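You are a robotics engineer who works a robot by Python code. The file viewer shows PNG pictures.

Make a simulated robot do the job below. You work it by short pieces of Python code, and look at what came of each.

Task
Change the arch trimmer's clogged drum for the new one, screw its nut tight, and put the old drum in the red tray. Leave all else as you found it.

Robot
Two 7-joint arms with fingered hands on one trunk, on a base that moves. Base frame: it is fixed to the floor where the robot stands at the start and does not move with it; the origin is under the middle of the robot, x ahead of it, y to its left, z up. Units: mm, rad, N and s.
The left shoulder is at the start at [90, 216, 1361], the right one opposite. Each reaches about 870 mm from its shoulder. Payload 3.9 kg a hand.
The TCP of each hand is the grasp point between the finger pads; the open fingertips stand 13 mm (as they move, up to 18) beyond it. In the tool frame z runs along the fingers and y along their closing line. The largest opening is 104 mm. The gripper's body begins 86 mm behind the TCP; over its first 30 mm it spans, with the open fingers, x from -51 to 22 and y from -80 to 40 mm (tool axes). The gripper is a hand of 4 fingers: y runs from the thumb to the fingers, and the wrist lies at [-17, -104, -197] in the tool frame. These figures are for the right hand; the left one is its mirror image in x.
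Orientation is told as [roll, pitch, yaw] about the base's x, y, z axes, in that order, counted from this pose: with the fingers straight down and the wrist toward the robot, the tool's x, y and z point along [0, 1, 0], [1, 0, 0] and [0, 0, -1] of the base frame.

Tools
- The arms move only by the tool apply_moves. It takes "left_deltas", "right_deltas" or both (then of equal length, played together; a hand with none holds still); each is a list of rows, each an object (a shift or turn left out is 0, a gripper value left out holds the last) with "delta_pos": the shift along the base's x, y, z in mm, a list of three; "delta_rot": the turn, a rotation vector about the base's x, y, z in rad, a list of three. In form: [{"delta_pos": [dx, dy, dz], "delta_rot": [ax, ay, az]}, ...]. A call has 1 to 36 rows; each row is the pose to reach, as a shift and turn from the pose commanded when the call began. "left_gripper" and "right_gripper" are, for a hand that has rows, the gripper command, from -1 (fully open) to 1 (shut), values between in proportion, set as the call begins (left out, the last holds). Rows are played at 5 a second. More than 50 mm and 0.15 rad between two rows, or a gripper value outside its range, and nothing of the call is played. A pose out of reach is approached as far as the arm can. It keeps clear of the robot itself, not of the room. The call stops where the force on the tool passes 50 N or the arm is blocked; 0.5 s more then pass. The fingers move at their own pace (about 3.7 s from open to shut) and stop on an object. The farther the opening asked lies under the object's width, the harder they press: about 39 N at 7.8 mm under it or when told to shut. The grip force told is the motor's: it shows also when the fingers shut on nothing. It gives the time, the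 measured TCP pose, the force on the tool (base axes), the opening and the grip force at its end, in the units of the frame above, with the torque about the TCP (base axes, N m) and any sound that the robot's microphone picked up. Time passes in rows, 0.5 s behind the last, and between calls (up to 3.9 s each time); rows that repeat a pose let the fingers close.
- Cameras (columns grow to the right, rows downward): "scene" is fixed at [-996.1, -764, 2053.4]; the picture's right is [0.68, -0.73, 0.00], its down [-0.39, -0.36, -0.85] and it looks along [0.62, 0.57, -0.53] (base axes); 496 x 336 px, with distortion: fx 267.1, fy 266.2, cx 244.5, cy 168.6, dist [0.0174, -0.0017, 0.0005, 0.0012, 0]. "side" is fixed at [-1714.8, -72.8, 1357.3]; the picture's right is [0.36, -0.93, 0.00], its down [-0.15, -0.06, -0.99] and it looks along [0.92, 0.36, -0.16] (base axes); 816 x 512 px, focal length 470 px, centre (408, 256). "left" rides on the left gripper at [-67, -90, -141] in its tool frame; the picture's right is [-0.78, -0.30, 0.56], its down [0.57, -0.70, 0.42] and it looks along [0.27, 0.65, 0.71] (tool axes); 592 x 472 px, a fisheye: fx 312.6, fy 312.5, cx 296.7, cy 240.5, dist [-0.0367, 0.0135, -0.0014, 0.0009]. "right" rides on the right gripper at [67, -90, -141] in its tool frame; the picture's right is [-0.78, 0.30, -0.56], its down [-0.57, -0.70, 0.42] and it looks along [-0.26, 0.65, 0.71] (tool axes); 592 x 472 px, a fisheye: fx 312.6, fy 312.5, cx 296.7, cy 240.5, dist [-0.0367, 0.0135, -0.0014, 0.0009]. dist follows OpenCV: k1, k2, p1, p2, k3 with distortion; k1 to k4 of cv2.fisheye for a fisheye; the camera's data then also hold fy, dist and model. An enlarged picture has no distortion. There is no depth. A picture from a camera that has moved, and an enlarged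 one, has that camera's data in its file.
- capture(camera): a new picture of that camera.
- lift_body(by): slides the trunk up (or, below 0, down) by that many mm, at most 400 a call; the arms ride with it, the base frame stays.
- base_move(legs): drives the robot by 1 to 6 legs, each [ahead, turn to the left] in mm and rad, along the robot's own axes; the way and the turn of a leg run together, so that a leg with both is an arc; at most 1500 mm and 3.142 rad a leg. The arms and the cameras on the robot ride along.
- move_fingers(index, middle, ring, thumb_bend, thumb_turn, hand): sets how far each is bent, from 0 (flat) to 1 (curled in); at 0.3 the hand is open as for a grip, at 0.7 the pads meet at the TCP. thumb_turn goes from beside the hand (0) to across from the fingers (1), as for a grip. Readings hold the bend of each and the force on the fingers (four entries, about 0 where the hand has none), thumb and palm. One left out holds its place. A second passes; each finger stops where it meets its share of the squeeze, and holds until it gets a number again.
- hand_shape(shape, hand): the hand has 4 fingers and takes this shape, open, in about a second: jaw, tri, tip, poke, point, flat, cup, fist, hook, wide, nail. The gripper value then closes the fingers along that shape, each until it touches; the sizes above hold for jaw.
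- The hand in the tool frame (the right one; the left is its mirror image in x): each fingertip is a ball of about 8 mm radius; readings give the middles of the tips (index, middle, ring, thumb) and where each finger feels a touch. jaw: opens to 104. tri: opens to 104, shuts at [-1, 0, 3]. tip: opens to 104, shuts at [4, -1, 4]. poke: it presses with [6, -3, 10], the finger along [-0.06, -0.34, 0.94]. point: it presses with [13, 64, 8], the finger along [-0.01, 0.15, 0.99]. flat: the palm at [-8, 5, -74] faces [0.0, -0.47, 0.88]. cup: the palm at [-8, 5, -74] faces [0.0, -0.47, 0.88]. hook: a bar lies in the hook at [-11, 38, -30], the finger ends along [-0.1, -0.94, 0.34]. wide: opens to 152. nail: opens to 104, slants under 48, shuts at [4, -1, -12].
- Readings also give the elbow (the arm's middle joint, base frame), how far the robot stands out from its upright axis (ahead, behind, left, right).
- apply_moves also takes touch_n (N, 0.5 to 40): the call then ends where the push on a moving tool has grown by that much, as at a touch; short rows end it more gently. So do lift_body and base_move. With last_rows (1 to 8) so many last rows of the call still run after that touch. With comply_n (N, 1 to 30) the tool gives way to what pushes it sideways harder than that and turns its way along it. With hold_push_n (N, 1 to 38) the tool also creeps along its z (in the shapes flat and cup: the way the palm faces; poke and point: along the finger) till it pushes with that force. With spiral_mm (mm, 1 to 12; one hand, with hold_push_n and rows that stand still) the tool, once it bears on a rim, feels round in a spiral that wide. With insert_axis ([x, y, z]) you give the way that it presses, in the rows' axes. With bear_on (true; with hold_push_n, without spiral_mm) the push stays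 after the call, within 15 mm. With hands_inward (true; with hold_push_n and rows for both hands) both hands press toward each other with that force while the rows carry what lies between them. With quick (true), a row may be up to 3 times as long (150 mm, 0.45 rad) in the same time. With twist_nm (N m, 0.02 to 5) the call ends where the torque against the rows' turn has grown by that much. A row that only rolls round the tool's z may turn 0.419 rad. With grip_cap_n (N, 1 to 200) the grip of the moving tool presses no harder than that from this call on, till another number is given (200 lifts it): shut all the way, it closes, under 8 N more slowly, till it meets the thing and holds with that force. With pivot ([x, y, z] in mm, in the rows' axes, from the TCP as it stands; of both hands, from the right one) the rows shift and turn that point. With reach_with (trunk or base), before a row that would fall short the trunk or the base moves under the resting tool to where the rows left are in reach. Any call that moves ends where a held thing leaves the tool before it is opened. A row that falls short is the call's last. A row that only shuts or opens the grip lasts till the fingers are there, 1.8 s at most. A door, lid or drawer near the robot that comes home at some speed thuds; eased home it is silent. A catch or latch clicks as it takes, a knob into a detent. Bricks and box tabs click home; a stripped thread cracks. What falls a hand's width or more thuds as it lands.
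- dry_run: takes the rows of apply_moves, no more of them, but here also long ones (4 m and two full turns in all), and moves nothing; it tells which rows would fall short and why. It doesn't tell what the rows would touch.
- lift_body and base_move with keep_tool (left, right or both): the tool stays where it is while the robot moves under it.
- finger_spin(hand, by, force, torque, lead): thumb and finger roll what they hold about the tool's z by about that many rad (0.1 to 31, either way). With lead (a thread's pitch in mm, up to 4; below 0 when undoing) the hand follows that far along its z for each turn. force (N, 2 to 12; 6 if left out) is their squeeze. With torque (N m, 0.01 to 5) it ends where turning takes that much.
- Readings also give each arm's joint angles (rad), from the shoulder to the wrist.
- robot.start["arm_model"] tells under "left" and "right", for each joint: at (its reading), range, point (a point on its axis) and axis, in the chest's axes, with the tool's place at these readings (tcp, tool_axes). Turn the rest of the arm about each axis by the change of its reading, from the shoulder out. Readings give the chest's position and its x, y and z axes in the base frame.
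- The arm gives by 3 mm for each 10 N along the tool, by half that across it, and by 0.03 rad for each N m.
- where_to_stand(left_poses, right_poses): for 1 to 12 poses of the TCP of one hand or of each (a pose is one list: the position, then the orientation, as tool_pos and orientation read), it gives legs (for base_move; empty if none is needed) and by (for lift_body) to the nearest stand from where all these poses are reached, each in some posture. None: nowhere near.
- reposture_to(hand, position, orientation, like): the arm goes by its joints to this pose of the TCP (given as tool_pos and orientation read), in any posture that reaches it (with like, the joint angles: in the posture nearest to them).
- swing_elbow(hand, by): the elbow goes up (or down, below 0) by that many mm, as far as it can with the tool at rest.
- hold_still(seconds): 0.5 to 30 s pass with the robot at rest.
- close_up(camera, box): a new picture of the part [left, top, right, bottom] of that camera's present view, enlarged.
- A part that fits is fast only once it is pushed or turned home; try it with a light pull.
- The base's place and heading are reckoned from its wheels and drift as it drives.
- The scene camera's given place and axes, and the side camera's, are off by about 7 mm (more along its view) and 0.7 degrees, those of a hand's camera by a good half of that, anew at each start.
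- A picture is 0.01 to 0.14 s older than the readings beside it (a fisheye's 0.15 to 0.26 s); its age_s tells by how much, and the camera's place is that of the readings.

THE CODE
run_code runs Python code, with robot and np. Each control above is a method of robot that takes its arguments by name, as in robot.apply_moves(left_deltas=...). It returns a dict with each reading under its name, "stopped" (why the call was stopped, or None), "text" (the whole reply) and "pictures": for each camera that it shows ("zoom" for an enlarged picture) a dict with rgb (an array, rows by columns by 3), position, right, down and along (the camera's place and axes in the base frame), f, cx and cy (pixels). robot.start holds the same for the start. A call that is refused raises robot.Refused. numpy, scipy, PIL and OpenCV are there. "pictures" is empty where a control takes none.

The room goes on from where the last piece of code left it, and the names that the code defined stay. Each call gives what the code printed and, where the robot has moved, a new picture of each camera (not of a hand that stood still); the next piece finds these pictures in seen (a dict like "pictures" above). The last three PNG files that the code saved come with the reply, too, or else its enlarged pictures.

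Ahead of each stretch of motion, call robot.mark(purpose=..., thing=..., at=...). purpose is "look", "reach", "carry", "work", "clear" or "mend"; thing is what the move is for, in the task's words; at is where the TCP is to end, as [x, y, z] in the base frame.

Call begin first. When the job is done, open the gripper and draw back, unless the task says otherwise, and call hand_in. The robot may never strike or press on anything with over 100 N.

Request:
begin()

```text
The code runs in /workdir/runs/start0.
time: 0.0
left_tool_pos: [605.4, -6.4, 1116.2]
left_orientation: [0.001, 0.001, 0.0]
left_force: [0.1, 0.0, 0.8]
left_wrist_torque: [0.01, -0.03, 0.02]
left_grip_width: 103.9
left_finger_force: 0.0
left_shape: jaw
left_bend: [0.3, 0.3, 0.3, 0.3, 0.98]
left_finger forces: [0.1, 0.1, 0.0, 0.0, 0.0, 0.0]
left_fingertips: [[-11.9, 58.5, 2.6], [11.1, 60.4, 3.6], [35.5, 61.1, 0.6], [0.2, -59.8, 1.9]]
left_joint angles: [1.707, 0.757, -1.62, 1.534, -1.946, 1.068, -1.84]
left_elbow: [358.3, 301.9, 1423.1]
right_tool_pos: [361.1, -415.2, 1064.4]
right_orientation: [0.001, 0.0, 0.0]
right_force: [0.5, 0.2, 0.6]
right_wrist_torque: [0.05, 0.0, 0.02]
right_grip_width: 103.9
right_finger_force: 0.0
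right_shape: jaw
right_bend: [0.3, 0.3, 0.3, 0.3, 0.98]
right_finger forces: [0.1, 0.0, 0.1, 0.0, 0.0, 0.0]
right_fingertips: [[12.7, 58.7, 2.6], [-11.5, 59.4, 4.4], [-35.1, 58.8, -0.2], [-0.5, -60.3, 0.6]]
right_joint angles: [-0.625, 0.653, 0.457, 2.508, 0.808, -1.29, 0.148]
right_elbow: [-75.7, -398.1, 1152.2]
trunk travel left (down, up): [-791.0, 149.0]
robot x, y, heading: [1.9, -5.7, -0.004]
stands out: [684.0, 235.0, 377.0, 474.0]
chest position: [-0.2, -0.9, 1338.5]
chest axes: [[1.0, 0.0, -0.0001], [0.0, 1.0, 0.0001], [0.0001, -0.0001, 1.0]]
at 0 s; pictures: scene, right, left, side
```

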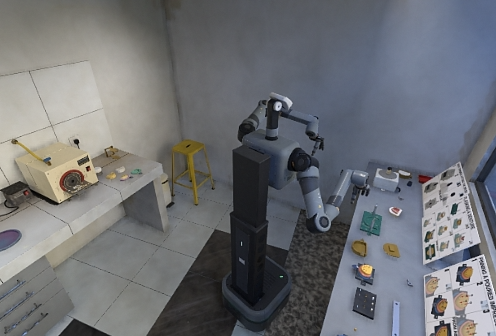

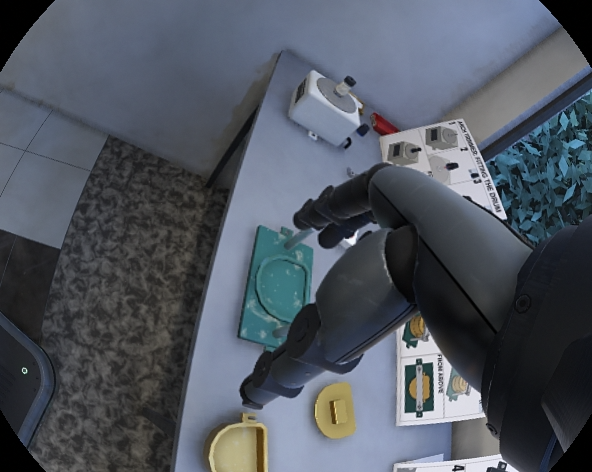

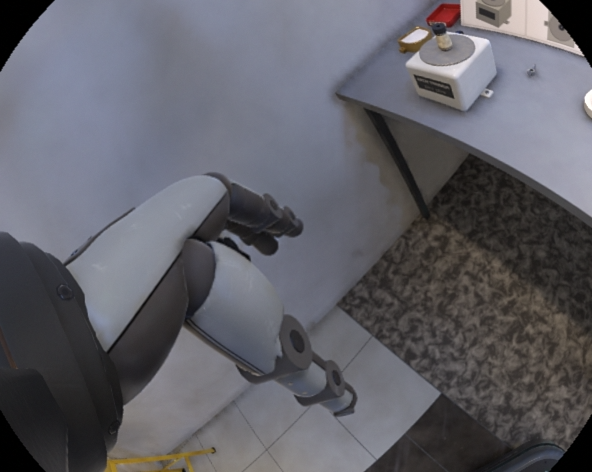

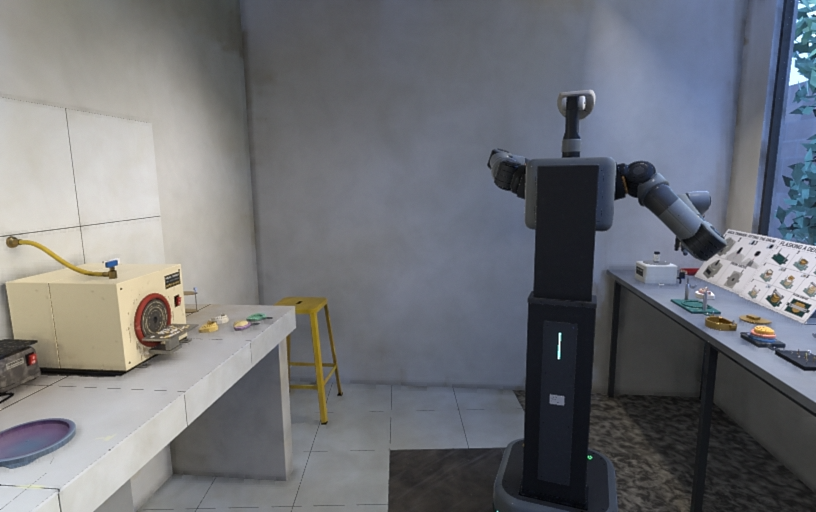

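```python
from PIL import Image
import json
def sv(p,name):
    Image.fromarray(p['rgb']).save(name)
print(robot.start.keys())
for k,v in robot.start['pictures'].items():
    print(k,{a:b for a,b in v.items() if a!='rgb'})
print(robot.start['arm_model'])
r=robot.close_up(camera='right',box=[270,50,410,170]); sv(r['pictures']['zoom'],'a.png')
print(r['text'], r['pictures']['zoom']['rgb'].shape)
r=robot.close_up(camera='right',box=[370,100,520,230]); sv(r['pictures']['zoom'],'b.png')
r=robot.close_up(camera='left',box=[390,0,550,130]); sv(r['pictures']['zoom'],'c.png')
```

```text
dict_keys(['stopped', 'text', 'time', 'left_tool_pos', 'left_orientation', 'left_force', 'left_wrist_torque', 'left_grip_width', 'left_finger_force', 'left_shape', 'left_bend', 'left_finger forces', 'left_fingertips', 'left_joint angles', 'left_elbow', 'right_tool_pos', 'right_orientation', 'right_force', 'right_wrist_torque', 'right_grip_width', 'right_finger_force', 'right_shape', 'right_bend', 'right_finger forces', 'right_fingertips', 'right_joint angles', 'right_elbow', 'trunk travel left (down, up)', 'robot x, y, heading', 'stands out', 'chest position', 'chest axes', 'pictures', 'arm_model'])
scene {'position': array([-996.1, -764. , 2053.4]), 'right': array([ 0.6783, -0.7348,  0.    ]), 'down': array([-0.3927, -0.3625, -0.8452]), 'along': array([ 0.6211,  0.5733, -0.5345]), 'f': 267.1, 'cx': 244.5, 'cy': 168.6, 'fy': 266.2, 'dist': array([ 0.0174, -0.0017,  0.0005,  0.0012,  0.    ]), 'model': 'radial', 'age_s': 0.044}
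right {'position': array([ 271.9, -349.9, 1204.1]), 'right': array([ 0.2956, -0.7755,  0.5578]), 'down': array([-0.7007, -0.573 , -0.4251]), 'along': array([ 0.6492, -0.2652, -0.7128]), 'f': 312.6, 'cx': 296.7, 'cy': 240.5, 'fy': 312.5, 'dist': array([-0.0367,  0.0135, -0.0014,  0.0009]), 'model': 'fisheye', 'age_s': 0.191}
left {'position': array([ 513.6,  -73. , 1255.2]), 'right': array([-0.2957, -0.7765, -0.5564]), 'down': array([-0.7026,  0.5714, -0.4241]), 'along': array([ 0.6472,  0.2655, -0.7145]), 'f': 312.6, 'cx': 296.7, 'cy': 240.5, 'fy': 312.5, 'dist': array([-0.0367,  0.0135, -0.0014,  0.0009]), 'model': 'fisheye', 'age_s': 0.211}
side {'position': array([-1714.8,   -72.8,  1357.3]), 'right': array([ 0.3627, -0.9319,  0.    ]), 'down': array([-0.1497, -0.0583, -0.987 ]), 'along': array([ 0.9198,  0.358 , -0.1607]), 'f': 469.5, 'cx': 408.0, 'cy': 256.0, 'age_s': 0.033}
{'left': {'at': [1.70623, 0.75765, -1.62036, 1.53345, -1.94517, 1.06727, -1.83993], 'range': [[-1.15192, 2.96706], [-0.40143, 2.56563], [-2.56563, 2.56563], [0.03491, 2.51327], [-2.86234, 2.86234], [-2.00713, 2.00713], [-3.00197, 3.00197]], 'point': [[69.8, 153.7, 0.1], [90.2, 216.3, 22.3], [167.3, 249.8, 43.7], [360.4, 302.4, 86.0], [438.4, 222.8, 66.9], [501.5, 10.8, -25.7], [534.6, 10.8, -69.6]], 'axis': [[0.0, -0.9554, -0.2954], [-0.1352, -0.2927, 0.9466], [-0.8888, -0.3864, -0.2464], [0.1133, 0.3357, -0.9351], [-0.4769, 0.8441, 0.2452], [0.7698, 0.2664, 0.58], [-0.6017, -0.0004, 0.7987]], 'slides': [False, False, False, False, False, False, False], 'tcp': [605.9, -5.9, -222.2], 'tool_axes': [[-0.0007, 1.0, 0.0], [1.0, 0.0007, -0.0001], [-0.0001, 0.0, -1.0]]}, 'right': {'at': [-0.62465, 0.65206, 0.4578, 2.50769, 0.80791, -1.28893, 0.148], 'range': [[-1.15192, 2.96706], [-0.40143, 2.56563], [-2.56563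, 2.56563], [0.03491, 2.51327], [-2.86234, 2.86234], [-2.00713, 2.00713], [-3.00197, 3.00197]], 'point': [[69.8, -153.4, 0.1], [57.8, -221.8, 3.8], [10.2, -269.9, -50.5], [-76.6, -397.4, -184.8], [34.3, -404.1, -164.0], [256.2, -432.2, -77.4], [289.3, -432.2, -121.3]], 'axis': [[0.0, -0.9553, 0.2956], [-0.8112, 0.1729, 0.5586], [-0.5489, -0.5545, -0.6255], [-0.1778, -0.6537, 0.7355], [0.926, 0.1417, 0.3498], [0.1178, -0.989, 0.0889], [0.6019, -0.0001, -0.7985]], 'slides': [False, False, False, False, False, False, False], 'tcp': [360.7, -415.4, -273.9], 'tool_axes': [[-0.0001, 1.0, -0.0002], [1.0, 0.0001, 0.0002], [0.0002, -0.0002, -1.0]]}}
3.45 times; it has an f, cx and cy of its own (592, 592, 3)
at 0 s; pictures: a.png, b.png, c.png
```

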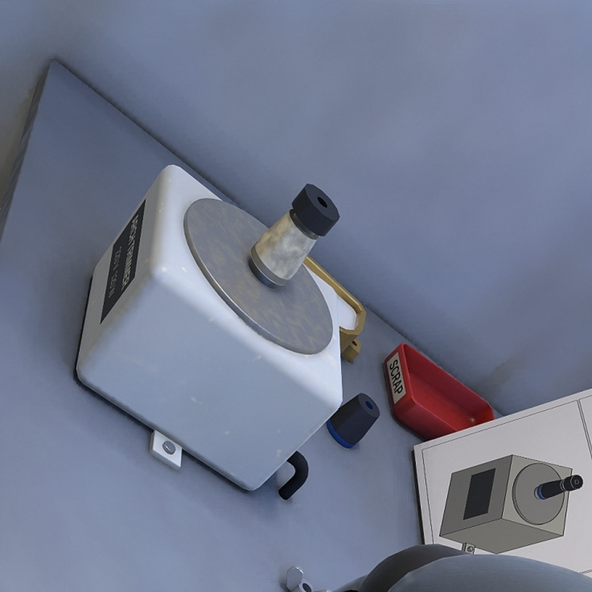

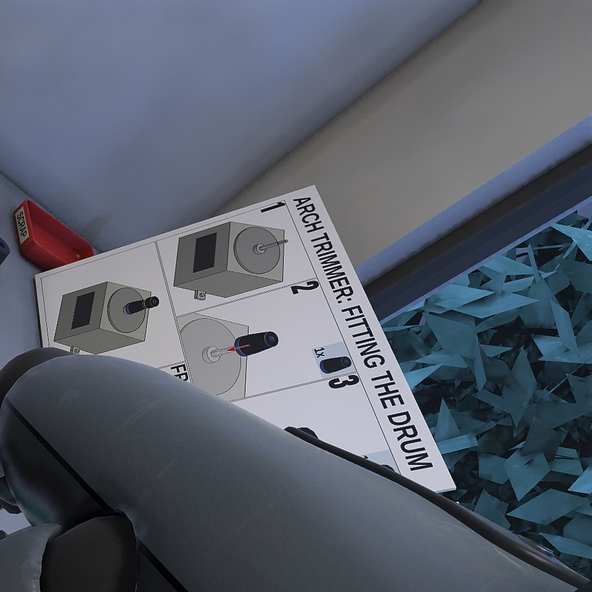

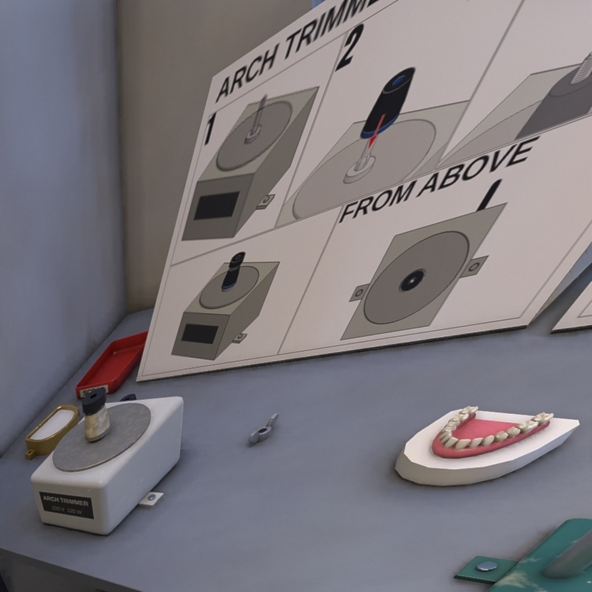

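```python
Z={}
def cu(cam,box,name):
    r=robot.close_up(camera=cam,box=box); p=r['pictures']['zoom']; sv(p,name+'.png'); Z[name]=p
    print(name,r['text'],{a:b for a,b in p.items() if a!='rgb'})
    return p
cu('side',[680,220,816,330],'a')
cu('side',[620,235,710,300],'b')
cu('scene',[360,150,470,230],'c')
```

```text
a 4.65 times; it has an f, cx and cy of its own {'position': array([-1714.8,   -72.8,  1357.3]), 'right': array([ 0.3627, -0.9319,  0.    ]), 'down': array([-0.1497, -0.0583, -0.987 ]), 'along': array([ 0.9198,  0.358 , -0.1607]), 'f': 2185.3, 'cx': -1083.1, 'cy': 167.6, 'age_s': 0.033}
b 7.88 times; it has an f, cx and cy of its own {'position': array([-1714.8,   -72.8,  1357.3]), 'right': array([ 0.3627, -0.9319,  0.    ]), 'down': array([-0.1497, -0.0583, -0.987 ]), 'along': array([ 0.9198,  0.358 , -0.1607]), 'f': 3698.2, 'cx': -1616.4, 'cy': 165.4, 'age_s': 0.033}
c 4.14 times; it has an f, cx and cy of its own {'position': array([-996.1, -764. , 2053.4]), 'right': array([ 0.6783, -0.7348,  0.    ]), 'down': array([-0.3927, -0.3625, -0.8452]), 'along': array([ 0.6211,  0.5733, -0.5345]), 'f': 1106.5, 'cx': -450.5, 'cy': 76.9, 'age_s': 0.044}
at 0 s; pictures: a.png, b.png, c.png
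```

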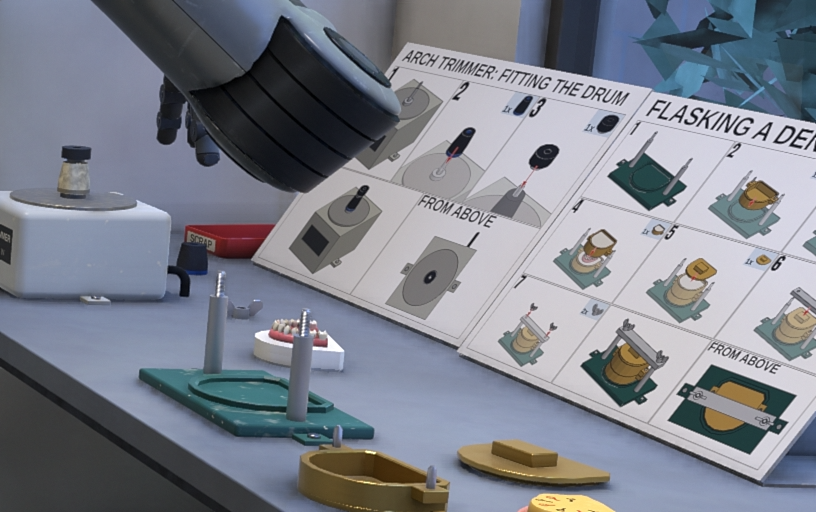

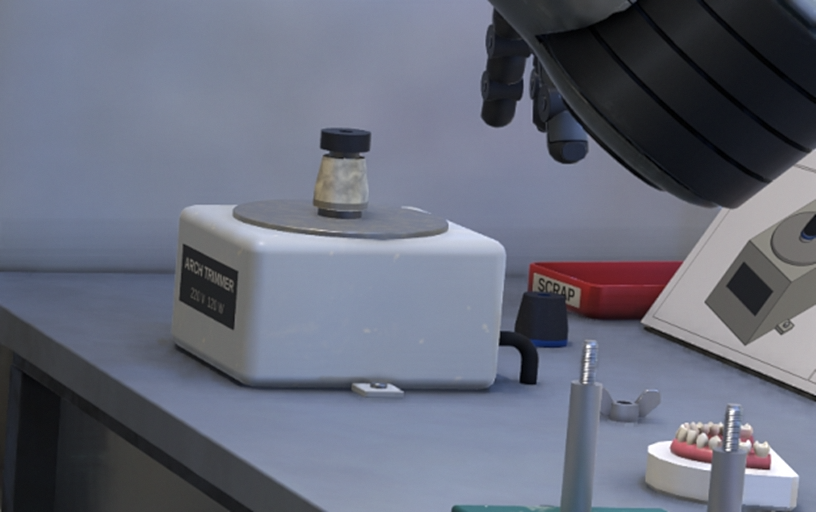

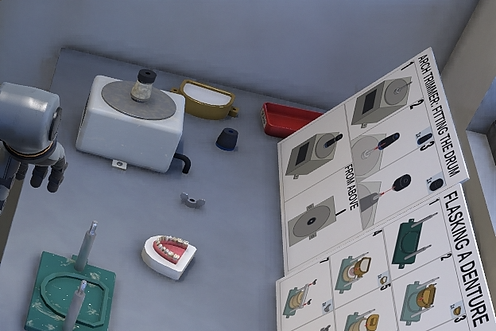

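```python
cu('right',[325,65,375,115],'r1')
cu('left',[420,10,465,55],'l1')
cu('side',[700,225,790,290],'s2')
```

```text
r1 7.06 times; it has an f, cx and cy of its own {'position': array([ 271.9, -349.9, 1204.1]), 'right': array([ 0.2956, -0.7755,  0.5578]), 'down': array([-0.7007, -0.573 , -0.4251]), 'along': array([ 0.6492, -0.2652, -0.7128]), 'f': 2208.4, 'cx': -133.4, 'cy': 1493.1, 'age_s': 0.191}
l1 5.33 times; it has an f, cx and cy of its own {'position': array([ 513.6,  -73. , 1255.2]), 'right': array([-0.2957, -0.7765, -0.5564]), 'down': array([-0.7026,  0.5714, -0.4241]), 'along': array([ 0.6472,  0.2655, -0.7145]), 'f': 1664.6, 'cx': -774.8, 'cy': 1817.4, 'age_s': 0.211}
s2 7.88 times; it has an f, cx and cy of its own {'position': array([-1714.8,   -72.8,  1357.3]), 'right': array([ 0.3627, -0.9319,  0.    ]), 'down': array([-0.1497, -0.0583, -0.987 ]), 'along': array([ 0.9198,  0.358 , -0.1607]), 'f': 3698.2, 'cx': -2246.5, 'cy': 244.2, 'age_s': 0.033}
at 0 s; pictures: r1.png, l1.png, s2.png
```

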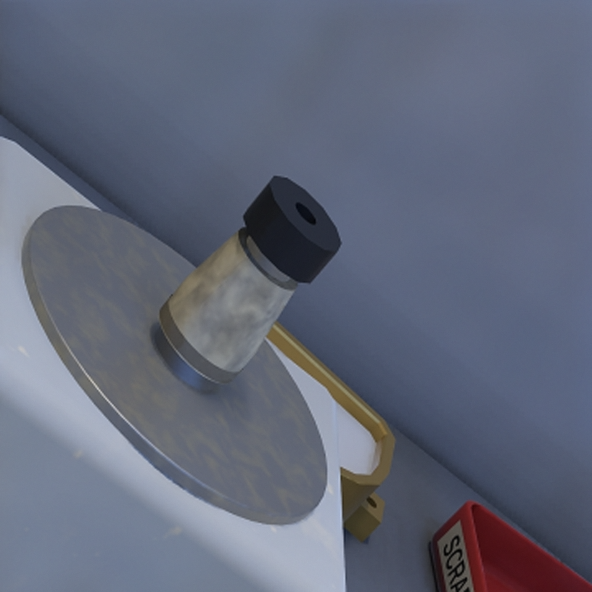

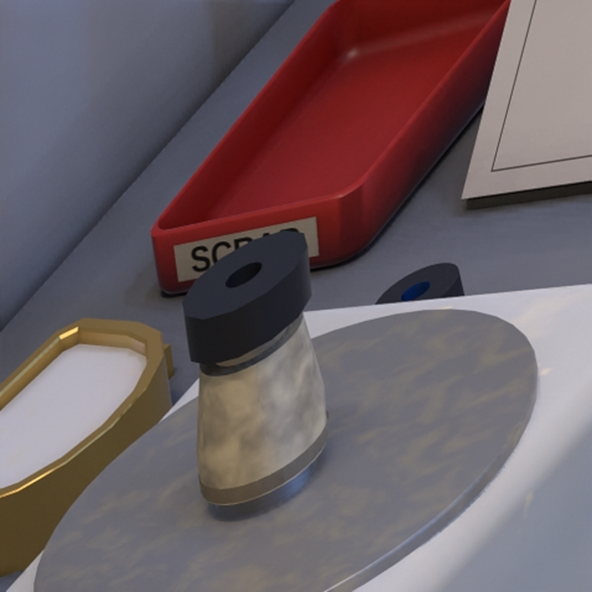

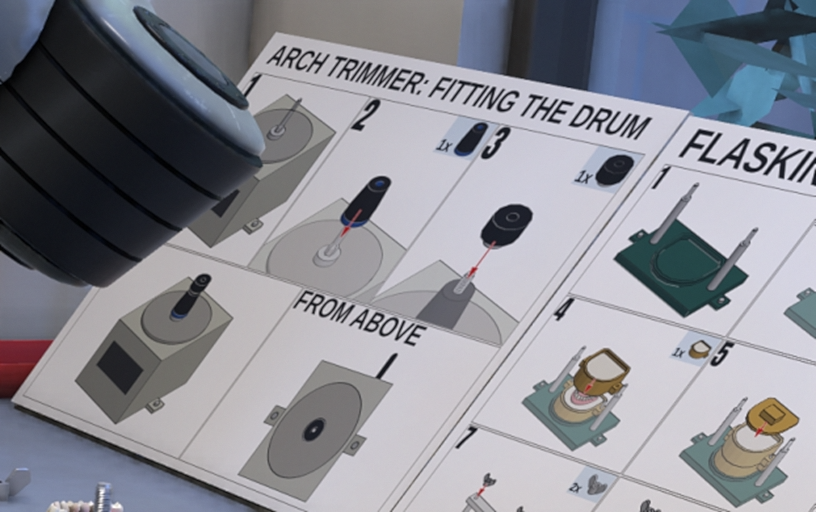

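```python
def ray(p,u,v):
    d=np.array(p['along'])+np.array(p['right'])*(u-p['cx'])/p['f']+np.array(p['down'])*(v-p['cy'])/p.get('fy',p['f'])
    return np.array(p['position'],float),d/np.linalg.norm(d)
def tri(obs,w=None):
    A=np.zeros((3,3));b=np.zeros(3);R=[]
    for i,(n,u,v) in enumerate(obs):
        o,d=ray(Z[n],u,v);M=np.eye(3)-np.outer(d,d);ww=1 if w is None else w[i]
        A+=ww*M;b+=ww*M@o;R.append((o,d))
    x=np.linalg.solve(A,b)
    return x.round(1),[round(float(np.linalg.norm(np.cross(x-o,d))),1) for o,d in R]
def onz(n,u,v,z):
    o,d=ray(Z[n],u,v);return (o+d*(z-o[2])/d[2]).round(1)
def proj(n,x):
    p=Z[n];q=np.array(x)-p['position'];a=q@p['along']
    return np.array([p['cx']+p['f']*(q@p['right'])/a,p['cy']+p.get('fy',p['f'])*(q@p['down'])/a])
print(tri([('r1',306,213),('l1',243,273)]))
print(tri([('r1',306,213),('l1',243,273),('b',346,131),('c',147,72)],[1,1,.05,.05]))
cu('right',[270,50,410,170],'r0')
cu('left',[400,0,520,120],'l0')
cu('scene',[375,158,435,200],'c1')
print('new drum top',tri([('r0',370,405),('l1',416,290)]),tri([('r0',370,405),('l1',416,290),('b',543,294),('c',229,131)],[1,1,.05,.05]))
```

```text
(array([1016.4, -406.6,  962.4]), [4.4, 4.4])
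(array([1014.2, -405.7,  964.2]), [3.9, 5.1, 21.6, 10.2])
r0 3.45 times; it has an f, cx and cy of its own {'position': array([ 271.9, -349.9, 1204.1]), 'right': array([ 0.2956, -0.7755,  0.5578]), 'down': array([-0.7007, -0.573 , -0.4251]), 'along': array([ 0.6492, -0.2652, -0.7128]), 'f': 1079.9, 'cx': 107.4, 'cy': 827.7, 'age_s': 0.191}
l0 2.03 times; it has an f, cx and cy of its own {'position': array([ 513.6,  -73. , 1255.2]), 'right': array([-0.2957, -0.7765, -0.5564]), 'down': array([-0.7026,  0.5714, -0.4241]), 'along': array([ 0.6472,  0.2655, -0.7145]), 'f': 633.7, 'cx': -220.5, 'cy': 862.5, 'age_s': 0.211}
c1 7.89 times; it has an f, cx and cy of its own {'position': array([-996.1, -764. , 2053.4]), 'right': array([ 0.6783, -0.7348,  0.    ]), 'down': array([-0.3927, -0.3625, -0.8452]), 'along': array([ 0.6211,  0.5733, -0.5345]), 'f': 2108.0, 'cx': -1007.4, 'cy': 83.8, 'age_s': 0.044}
new drum top (array([1143.2, -548.8,  839.2]), [5.4, 5.4]) (array([1140.1, -547.3,  841.5]), [5.0, 6.0, 21.3, 4.2])
at 0 s; pictures: r0.png, l0.png, c1.png
```

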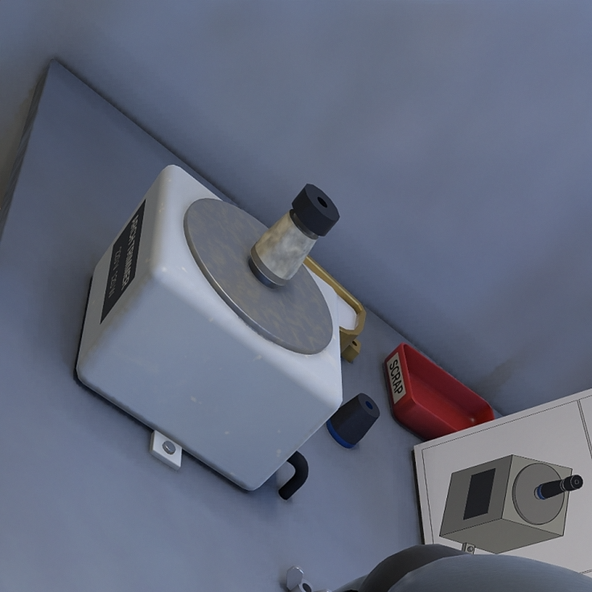

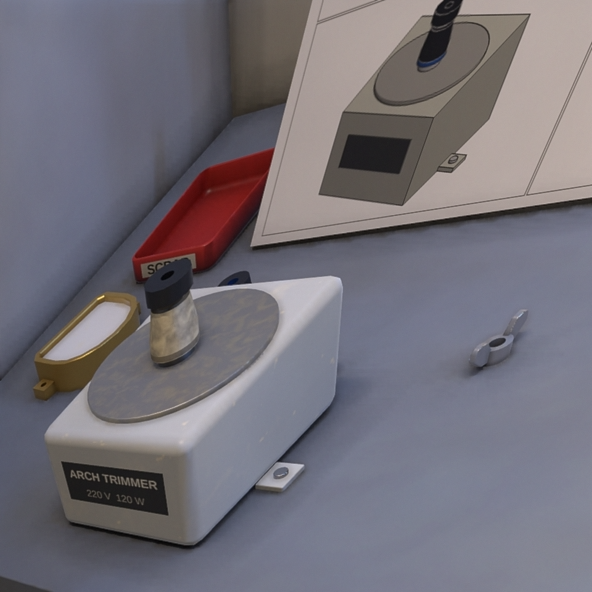

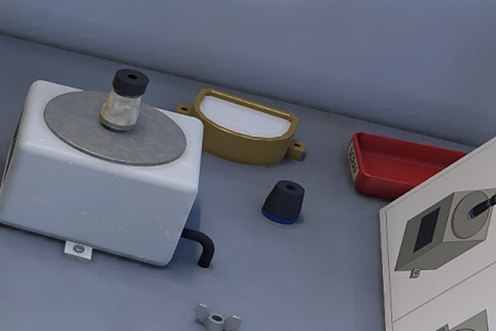

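```python
from scipy.optimize import least_squares
from scipy.spatial.transform import Rotation as Rot
import cv2
cu('right',[370,100,520,230],'r2')
cu('left',[390,0,550,130],'l2')
cu('left',[310,60,380,130],'l3')
camof={'r0':'R','r1':'R','r2':'R','l0':'L','l1':'L','l2':'L','l3':'L','a':'S','b':'S','s2':'S','c':'C','c1':'C'}
pts={'nut':[('r1',306,213),('l1',243,273),('b',346,131),('c1',132,76)],
'new':[('r0',370,405),('l1',416,290),('b',543,293),('c1',290,186)],
'bolt':[('r0',168,447),('l0',281,471),('b',378,384),('c1',79,248)],
'cardBL':[('r0',414,446),('l0',252,245),('b',642,321),('c1',380,209)],
'wing':[('l0',498,344),('b',623,403),('c1',217,317)],
'cardTL':[('r2',315,185),('s2',276,33),('c',432,47)],
'cardTR':[('r2',456,488),('s2',689,111),('c',467,178)],
'cardBR':[('l2',527,324),('a',456,348),('c',285,273)],
'corner':[('r0',52,59),('c',61,48)],
'trayA':[('r0',402,344),('l1',153,229),('b',530,265),('c1',354,132)],
}
names=list(pts); cams=['R','L','S','C']
def adj(p,c):
    q=dict(p);Rm=Rot.from_rotvec(c[3:]).as_matrix()
    q['position']=p['position']+c[:3]
    for k in('right','down','along'):q[k]=Rm@p[k]
    return q
def pj(p,x):
    q=np.array(x)-p['position'];a=q@p['along']
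    return np.array([p['cx']+p['f']*(q@p['right'])/a,p['cy']+p['f']*(q@p['down'])/a])
def res(v):
    C=v[:24].reshape(4,6);X=v[24:].reshape(-1,3);o=[]
    for i,n in enumerate(names):
        for im,u,vv in pts[n]:
            o+=list((pj(adj(Z[im],C[cams.index(camof[im])]),X[i])-[u,vv])/2)
    for i,s in enumerate([.55,.55,1,1]):
        o+=list(C[i,:3]/(5*s))+list(C[i,3:]/(0.008*s))
    return o
v0=np.r_[np.zeros(24),np.concatenate([tri(pts[n])[0] for n in names])]
s=least_squares(res,v0,x_scale=np.r_[np.tile([1,1,1,.001,.001,.001],4),np.ones(len(v0)-24)])
C0=s.x[:24].reshape(4,6);print(C0.round(4),s.cost)
P=dict(zip(names,s.x[24:].reshape(-1,3).round(1)));print(P)
for im,c in camof.items(): Z[im+'_']=adj(Z[im],C0[cams.index(c)])
```

```text
r2 2.54 times; it has an f, cx and cy of its own {'position': array([ 271.9, -349.9, 1204.1]), 'right': array([ 0.2956, -0.7755,  0.5578]), 'down': array([-0.7007, -0.573 , -0.4251]), 'along': array([ 0.6492, -0.2652, -0.7128]), 'f': 793.5, 'cx': -190.2, 'cy': 555.7, 'age_s': 0.191}
l2 1.04 times; it has an f, cx and cy of its own {'position': array([ 513.6,  -73. , 1255.2]), 'right': array([-0.2957, -0.7765, -0.5564]), 'down': array([-0.7026,  0.5714, -0.4241]), 'along': array([ 0.6472,  0.2655, -0.7145]), 'f': 325.2, 'cx': -105.7, 'cy': 697.3, 'age_s': 0.211}
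l3 6.09 times; it has an f, cx and cy of its own {'position': array([ 513.6,  -73. , 1255.2]), 'right': array([-0.2957, -0.7765, -0.5564]), 'down': array([-0.7026,  0.5714, -0.4241]), 'along': array([ 0.6472,  0.2655, -0.7145]), 'f': 1903.8, 'cx': -46.6, 'cy': 1298.6, 'age_s': 0.211}
[[-2.1358e+00  4.8760e-01 -1.1066e+00 -1.0000e-04  5.1000e-03  1.0000e-04]
 [ 2.1792e+00 -5.9870e-01  2.1688e+00 -9.0000e-04 -1.1000e-03  3.1000e-03]
 [ 1.1144e+00  4.7400e-01 -2.5912e+00  9.0000e-03  7.6000e-03 -1.9000e-03]
 [-1.2579e+00 -1.0610e-01 -9.2050e-01 -1.0200e-02  1.1000e-03  1.8000e-03]] 9.031125736317339
{'nut': array([1026. , -408.7,  957.5]), 'new': array([1156.7, -553.5,  830.9]), 'bolt': array([ 947.5, -429.1,  803.9]), 'cardBL': array([1227.7, -627.2,  802.2]), 'wing': array([ 919.8, -562.9,  806.8]), 'cardTL': array([1276.1, -774.1, 1060.1]), 'cardTR': array([ 866. , -882.9, 1060.7]), 'cardBR': array([ 824.8, -735.9,  801.3]), 'corner': array([1288.1, -185. ,  802.6]), 'trayA': array([1328.7, -572.8,  821.9])}
at 0 s; pictures: r2.png, l2.png, l3.png
```

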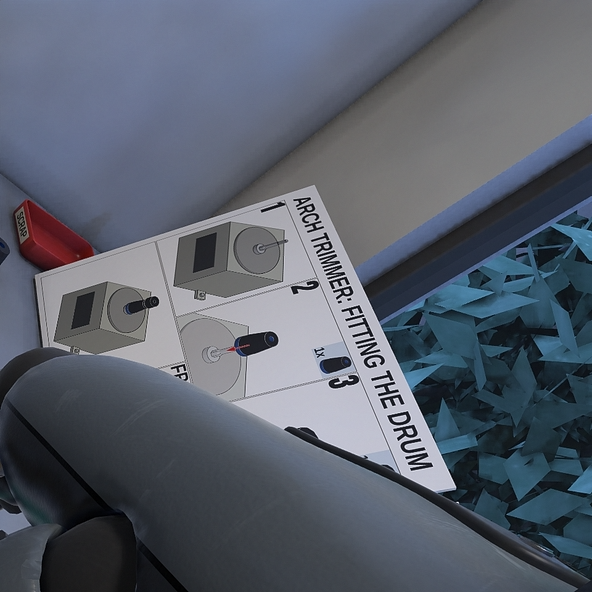

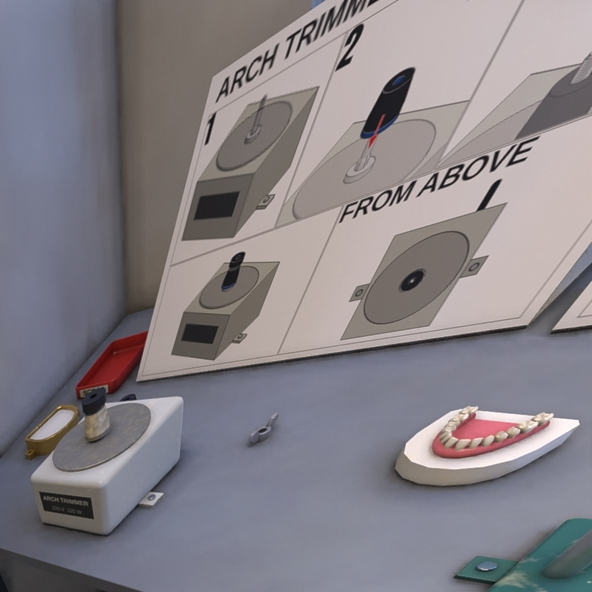

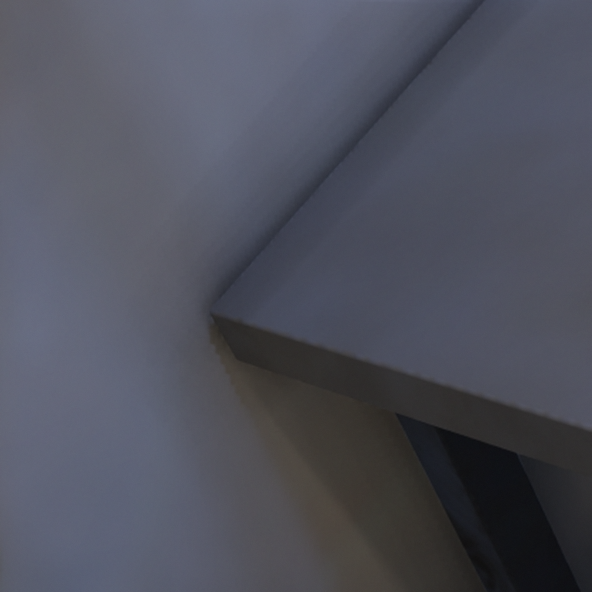

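```python
th=np.radians(15.1);U=np.array([np.cos(th),np.sin(th),0]);V=np.array([-np.sin(th),np.cos(th),0])
def uv(x): x=np.array(x);return np.array([x@U,x@V,x[2]]).round(1)
def xy(u,v,z): return u*U+v*V+np.array([0,0,z])
for k in P: print(k,uv(P[k]))
print('edge',uv(onz('l3_',211,312,800)),uv(onz('l3_',591,431,800)),uv(onz('l3_',483,0,800)),uv(onz('l2_',0,549,800)),uv(onz('l2_',150,591,800)))
print('tray',[uv(onz('l0_',u,v,821)) for u,v in[(133,256),(203,170),(275,149),(205,246)]])
print('tray',[uv(onz('r0_',u,v,821)) for u,v in[(402,344),(412,404),(494,407)]])
print('trim',[uv(onz('r0_',u,v,800)) for u,v in[(76,378),(250,492)]],uv(onz('l0_',67,522,800)))
def pjraw(p,X):
    q=X-p['position'];x=q@p['right'];y=q@p['down'];z=q@p['along']
    if p.get('model')=='fisheye':
        r=np.hypot(x,y);t=np.arctan2(r,z);k=p['dist'];td=t*(1+k[0]*t**2+k[1]*t**4+k[2]*t**6+k[3]*t**8)
        return p['cx']+p['f']*td*x/r,p['cy']+p['fy']*td*y/r
    x=x/z;y=y/z
    if p.get('model')=='radial':
        k=p['dist'];r2=x*x+y*y;s=1+k[0]*r2+k[1]*r2*r2
        x,y=x*s+2*k[2]*x*y+k[3]*(r2+2*x*x),y*s+k[2]*(r2+2*y*y)+2*k[3]*x*y
    return np.where(z>0,p['cx']+p['f']*x,-1),p['cy']+p.get('fy',p['f'])*y
def plan(p,z,u0,u1,v0,v1,s,g=100):
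    uu,vv=np.meshgrid(np.arange(u0,u1,s),np.arange(v1,v0,-s))
    X=uu[...,None]*U+vv[...,None]*V+np.array([0,0,z])
    a,b=pjraw(p,X);im=cv2.remap(p['rgb'],a.astype('f4'),b.astype('f4'),cv2.INTER_CUBIC)
    for u in range(int(np.ceil(u0/g)*g),u1,g):
        cv2.line(im,(int((u-u0)/s),0),(int((u-u0)/s),im.shape[0]),(255,255,0),1);cv2.putText(im,str(u),(int((u-u0)/s)+2,12),0,.4,(255,255,255))
    for v in range(int(np.ceil(v0/g)*g),v1,g):
        cv2.line(im,(0,int((v1-v)/s)),(im.shape[1],int((v1-v)/s)),(255,255,0),1);cv2.putText(im,str(v),(2,int((v1-v)/s)-2),0,.4,(255,255,255))
    return im
S0=robot.start['pictures']
Image.fromarray(plan(adj(S0['scene'],C0[3]),0,-600,1400,-900,1300,2.5,200)).save('p1.png')
Image.fromarray(plan(Z['c_'],800,300,1250,-1200,-450,1,100)).save('p2.png')
cu('scene',[200,230,320,336],'c2')
```

```text
nut [ 884.1 -661.9  957.5]
new [ 972.6 -835.7  830.9]
bolt [ 803.  -661.1  803.9]
cardBL [1021.9 -925.4  802.2]
wing [ 741.4 -783.1  806.8]
cardTL [ 1030.4 -1079.8  1060.1]
cardTR [  606.1 -1078.   1060.7]
cardBR [ 604.6 -925.4  801.3]
corner [1195.4 -514.2  802.6]
trayA [1133.6 -899.2  821.9]
edge [1205.7 -512.5  800. ] [ 979.9 -510.2  800. ] [1207.6 -678.4  800. ] [ 987.2 -508.4  800. ] [ 698.7 -513.1  800. ]
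tray [array([1138.1, -904.4,  821. ]), array([ 1147.1, -1022.5,   821. ]), array([ 1073.8, -1028.4,   821. ]), array([1052.5, -903. ,  821. ])]
tray [array([1134.3, -899.9,  821. ]), array([1045.7, -904.3,  821. ]), array([ 1152.3, -1031.3,   821. ])]
trim [array([ 818.3, -585.7,  800. ]), array([ 817.7, -737.1,  800. ])] [ 949.9 -584.   800. ]
c2 3.14 times; it has an f, cx and cy of its own {'position': array([-996.1, -764. , 2053.4]), 'right': array([ 0.6783, -0.7348,  0.    ]), 'down': array([-0.3927, -0.3625, -0.8452]), 'along': array([ 0.6211,  0.5733, -0.5345]), 'f': 838.7, 'cx': 199.7, 'cy': -192.9, 'age_s': 0.044}
at 0 s; pictures: p1.png, p2.png, c2.png
```

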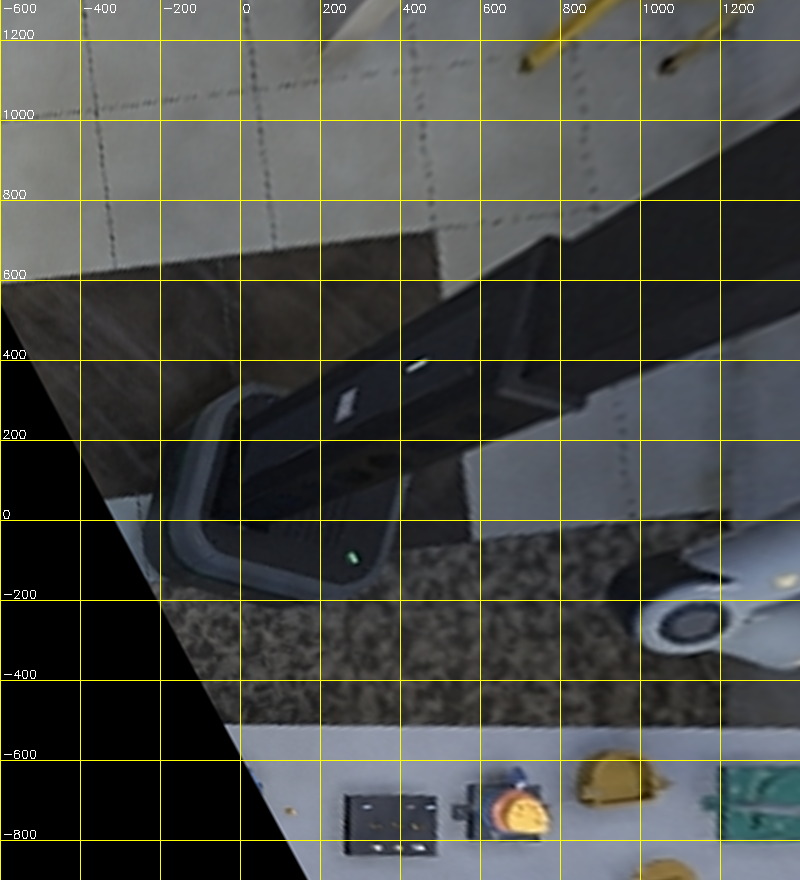

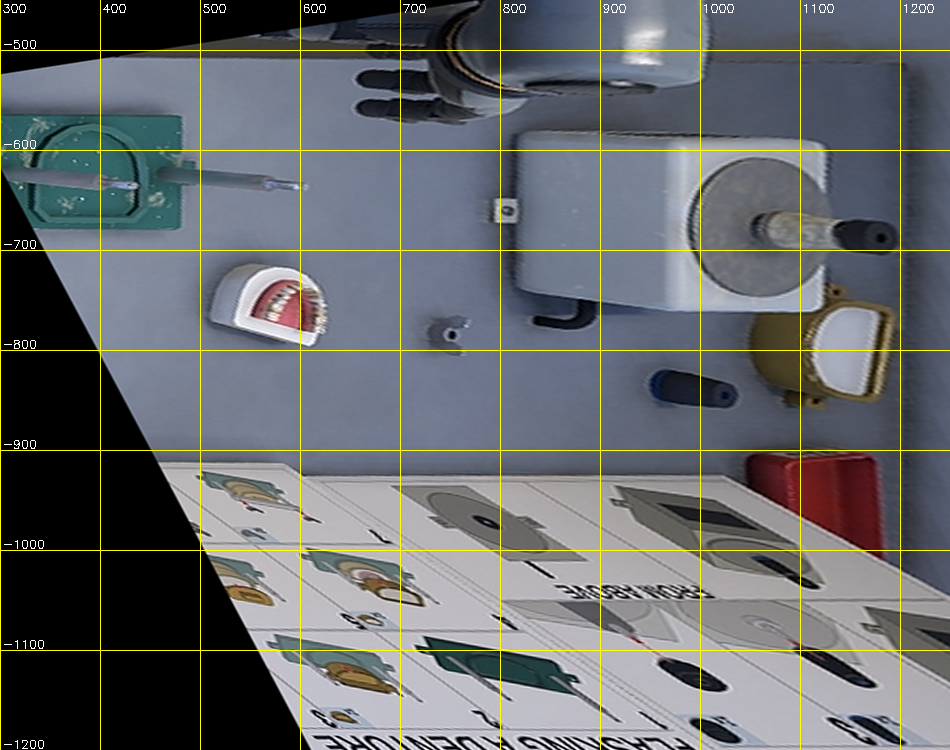

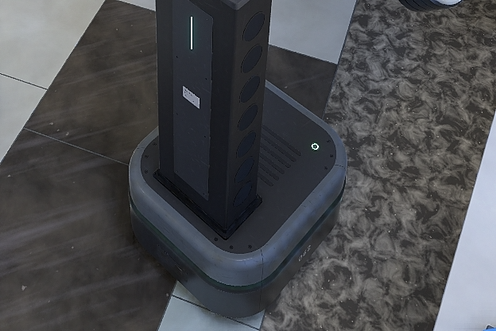

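```python
AM=robot.start['arm_model']
R0=np.array([[0,1,0],[1,0,0],[0,0,-1.]]).T
def Rtool(o): return Rot.from_euler('xyz',o).as_matrix()@R0
def fk(h,q):
    m=AM[h];R=np.eye(3);t=np.zeros(3);ps=[];ax=[]
    for i in range(7):
        p=np.array(m['point'][i]);a=np.array(m['axis'][i]);a=a/np.linalg.norm(a)
        ps.append(R@p+t);ax.append(R@a)
        Ri=Rot.from_rotvec(a*(q[i]-m['at'][i])).as_matrix()
        t=t+R@(p-Ri@p);R=R@Ri
    return R@np.array(m['tcp'])+t,R@np.array(m['tool_axes']).T,np.array(ps),np.array(ax)
def ik(h,pos,R,q0,it=60):
    q=np.array(q0,float);lo,hi=np.array(AM[h]['range']).T
    for _ in range(it):
        p,Rr,ps,ax=fk(h,q)
        e=np.r_[(pos-p)/300,Rot.from_matrix(R@Rr.T).as_rotvec()]
        if np.linalg.norm(e)<1e-4:break
        J=np.vstack([np.cross(ax,p-ps).T/300,ax.T])
        dq=J.T@np.linalg.solve(J@J.T+1e-3*np.eye(6),e)
        q=np.clip(q+dq*min(1,.2/np.abs(dq).max()),lo,hi)
    return q,np.linalg.norm(e)
yw=lambda d: np.radians(d)+th
L=[list(xy(884,-662,925))+[0,0,yw(-85)],list(xy(884,-662,1020))+[0,0,yw(-85)],list(xy(1095,-945,822))+[0,0,yw(-75)],list(xy(972.6,-835.7,822))+[0,0,yw(-85)]]
Rr=[list(xy(884,-662,955))+[0,0,yw(-35)],list(xy(720,-662,1020))+[0,0,yw(-35)]]
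r=robot.where_to_stand(left_poses=L,right_poses=Rr);print(r)
r=robot.dry_run(left_deltas=[{'delta_pos':[-150,150,-100]}]);print(r)
def simarm(h,stand,cz,way):
    bu,bv,hd=stand;B=xy(bu,bv,cz);Rb=Rot.from_euler('z',yw(hd)).as_matrix()
    q=np.array(AM[h]['at']);p,R,_,_=fk(h,q)
    for (u,v,z,y) in way:
        pt=Rb.T@(xy(u,v,z)-B);Rt=Rb.T@Rtool([0,0,yw(y)]);rv=Rot.from_matrix(Rt@R.T).as_rotvec();mu=-1e9
        for s_ in np.linspace(0,1,15)[1:]:
            q,e=ik(h,p+(pt-p)*s_,Rot.from_rotvec(rv*s_).as_matrix()@R,q)
            ps=fk(h,q)[2];mu=max(mu,max(uv(B+Rb@x)[0] for x in ps))
        p,R=pt,Rt
        print(' ',(u,v,z,y),q.round(2),round(e,3),'elbow',uv(B+Rb@ps[3]),'maxu',mu)
for st in [(700,-270,-75),(680,-280,-80),(700,-260,-90)]:
  for cz in (1338,1230):
    print(st,cz)
    simarm('left',st,cz,[(1000,-680,1050,-100),(884,-662,925,-90),(884,-662,1000,-90),(1090,-940,822,-70),(972.6,-835.7,822,-80)])
```

```text
{'stopped': None, 'text': 'legs: [[0.0, -0.197], [764.9, 0.0], [0.0, -0.85]]\nby: -300.0', 'legs': [[0.0, -0.197], [764.9, 0.0], [0.0, -0.85]], 'by': -300.0, 'pictures': {}}
{'stopped': None, 'text': 'every row is in reach\nleft fingertips at the last pose, as now bent (base frame): [[515.0, 132.0, 1013.0], [516.0, 155.0, 1012.0], [516.0, 179.0, 1016.0], [396.0, 144.0, 1015.0]]', 'every row is in reach': '', 'left fingertips at the last pose, as now bent (base frame)': [[515.0, 132.0, 1013.0], [516.0, 155.0, 1012.0], [516.0, 179.0, 1016.0], [396.0, 144.0, 1015.0]], 'pictures': {}}
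(700, -270, -75) 1338
  (1000, -680, 1050, -100) [ 1.57  1.55 -1.87  2.13 -2.    0.53 -2.41] 0.0 elbow [1211.3 -348.6 1427.4] maxu 1211.3
  (884, -662, 925, -90) [ 1.22  1.01 -1.69  2.11 -2.68  0.98 -1.58] 0.0 elbow [1170.1 -466.6 1317.4] maxu 1210.4
  (884, -662, 1000, -90) [ 1.36  1.13 -1.64  2.24 -2.48  1.02 -1.66] 0.0 elbow [1181.6 -452.5 1365.8] maxu 1181.6
  (1090, -940, 822, -70) [ 1.13  0.31 -2.51  0.24 -0.37  0.28 -2.98] 0.183 elbow [1028.9 -533.6 1206.4] maxu 1181.1
  (972.6, -835.7, 822, -80) [ 1.53  0.37 -2.4   1.11 -2.31  0.33 -1.21] 0.0 elbow [1017.2 -577.3 1322.9] maxu 1071.1
(700, -270, -75) 1230
  (1000, -680, 1050, -100) [ 1.66  1.72 -1.69  2.19 -1.63  0.72 -2.7 ] 0.0 elbow [1210.3 -300.6 1337.1] maxu 1210.3
  (884, -662, 925, -90) [ 1.48  1.18 -1.67  2.28 -2.37  1.01 -1.67] 0.0 elbow [1180.8 -448.2 1288.5] maxu 1210.3
  (884, -662, 1000, -90) [ 1.63  1.3  -1.59  2.34 -2.11  1.03 -1.8 ] 0.0 elbow [1186.4 -420.3 1327.9] maxu 1186.4
  (1090, -940, 822, -70) [ 1.24  0.64 -1.6   0.69 -1.74  0.56 -2.54] 0.0 elbow [1094.5 -532.3 1174.4] maxu 1187.0
  (972.6, -835.7, 822, -80) [ 1.36  0.85 -1.74  1.44 -2.24  0.67 -1.89] 0.0 elbow [1134.7 -509.8 1225.1] maxu 1134.7
(680, -280, -80) 1338
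  (1000, -680, 1050, -100) [ 1.55  1.78 -1.93  2.19 -1.95  0.48 -2.54] 0.0 elbow [1190.9 -336.8 1430.5] maxu 1190.9
  (884, -662, 925, -90) [ 1.19  1.19 -1.74  2.22 -2.75  0.96 -1.52] 0.0 elbow [1160.9 -477.8 1334.5] maxu 1190.9
  (884, -662, 1000, -90) [ 1.35  1.34 -1.7   2.35 -2.53  0.98 -1.62] 0.0 elbow [1171.6 -455.2 1383.3] maxu 1171.6
  (1090, -940, 822, -70) [ 0.99  0.51 -1.56  0.31 -1.46  0.36 -2.9 ] 0.0 elbow [1030.3 -552.6 1206.1] maxu 1170.8
  (972.6, -835.7, 822, -80) [ 1.19  0.81 -1.83  1.28 -2.48  0.52 -1.66] 0.0 elbow [1093.6 -545.4 1282.1] maxu 1094.6
(680, -280, -80) 1230
  (1000, -680, 1050, -100) [ 1.65  1.97 -1.75  2.25 -1.57  0.71 -2.84] 0.0 elbow [1184.2 -284.4 1332.1] maxu 1186.7
  (884, -662, 925, -90) [ 1.47  1.39 -1.72  2.39 -2.41  0.97 -1.66] 0.0 elbow [1172.4 -444.9 1300.2] maxu 1188.4
  (884, -662, 1000, -90) [ 1.63  1.54 -1.66  2.45 -2.12  0.99 -1.83] 0.0 elbow [1177.1 -407.6 1333.8] maxu 1177.1
  (1090, -940, 822, -70) [ 1.24  0.86 -1.7   0.87 -1.72  0.51 -2.44] 0.0 elbow [1100.7 -545.2 1196.3] maxu 1177.1
  (972.6, -835.7, 822, -80) [ 1.34  1.04 -1.78  1.56 -2.29  0.64 -1.82] 0.0 elbow [1130.1 -521.2 1240.3] maxu 1130.1
(700, -260, -90) 1338
  (1000, -680, 1050, -100) [ 1.52  1.99 -1.96  2.27 -2.01  0.49 -2.48] 0.0 elbow [1198.  -342.6 1432. ] maxu 1198.0
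  (884, -662, 925, -90) [ 1.24  1.29 -1.84  2.27 -2.79  1.   -1.35] 0.0 elbow [1154.  -520.4 1354. ] maxu 1198.3
  (884, -662, 1000, -90) [ 1.41  1.46 -1.82  2.41 -2.57  1.   -1.49] 0.0 elbow [1169.1 -488.8 1401.7] maxu 1169.1
  (1090, -940, 822, -70) [ 1.03  0.78 -1.82  0.58 -1.5   0.3  -2.52] 0.0 elbow [1065.4 -575.  1239.8] maxu 1168.8
  (972.6, -835.7, 822, -80) [ 1.2   0.95 -1.92  1.38 -2.56  0.54 -1.43] 0.0 elbow [1093.6 -576.3 1301.6] maxu 1101.9
(700, -260, -90) 1230
  (1000, -680, 1050, -100) [ 1.66  2.2  -1.79  2.33 -1.61  0.74 -2.82] 0.0 elbow [1190.6 -285.2 1323.3] maxu 1195.7
  (884, -662, 925, -90) [ 1.51  1.54 -1.81  2.46 -2.45  1.   -1.56] 0.0 elbow [1174.  -471.2 1312.2] maxu 1196.6
  (884, -662, 1000, -90) [ 1.68  1.71 -1.74  2.51 -2.15  1.02 -1.78] 0.0 elbow [1184.1 -424.7 1337.3] maxu 1184.1
  (1090, -940, 822, -70) [ 1.26  1.06 -1.83  1.   -1.74  0.46 -2.27] 0.0 elbow [1113.3 -564.5 1222.3] maxu 1183.9
  (972.6, -835.7, 822, -80) [ 1.35  1.2  -1.86  1.65 -2.35  0.65 -1.67] 0.0 elbow [1133.6 -544.8 1258.3] maxu 1133.6
at 0 s; pictures: scene, side
```

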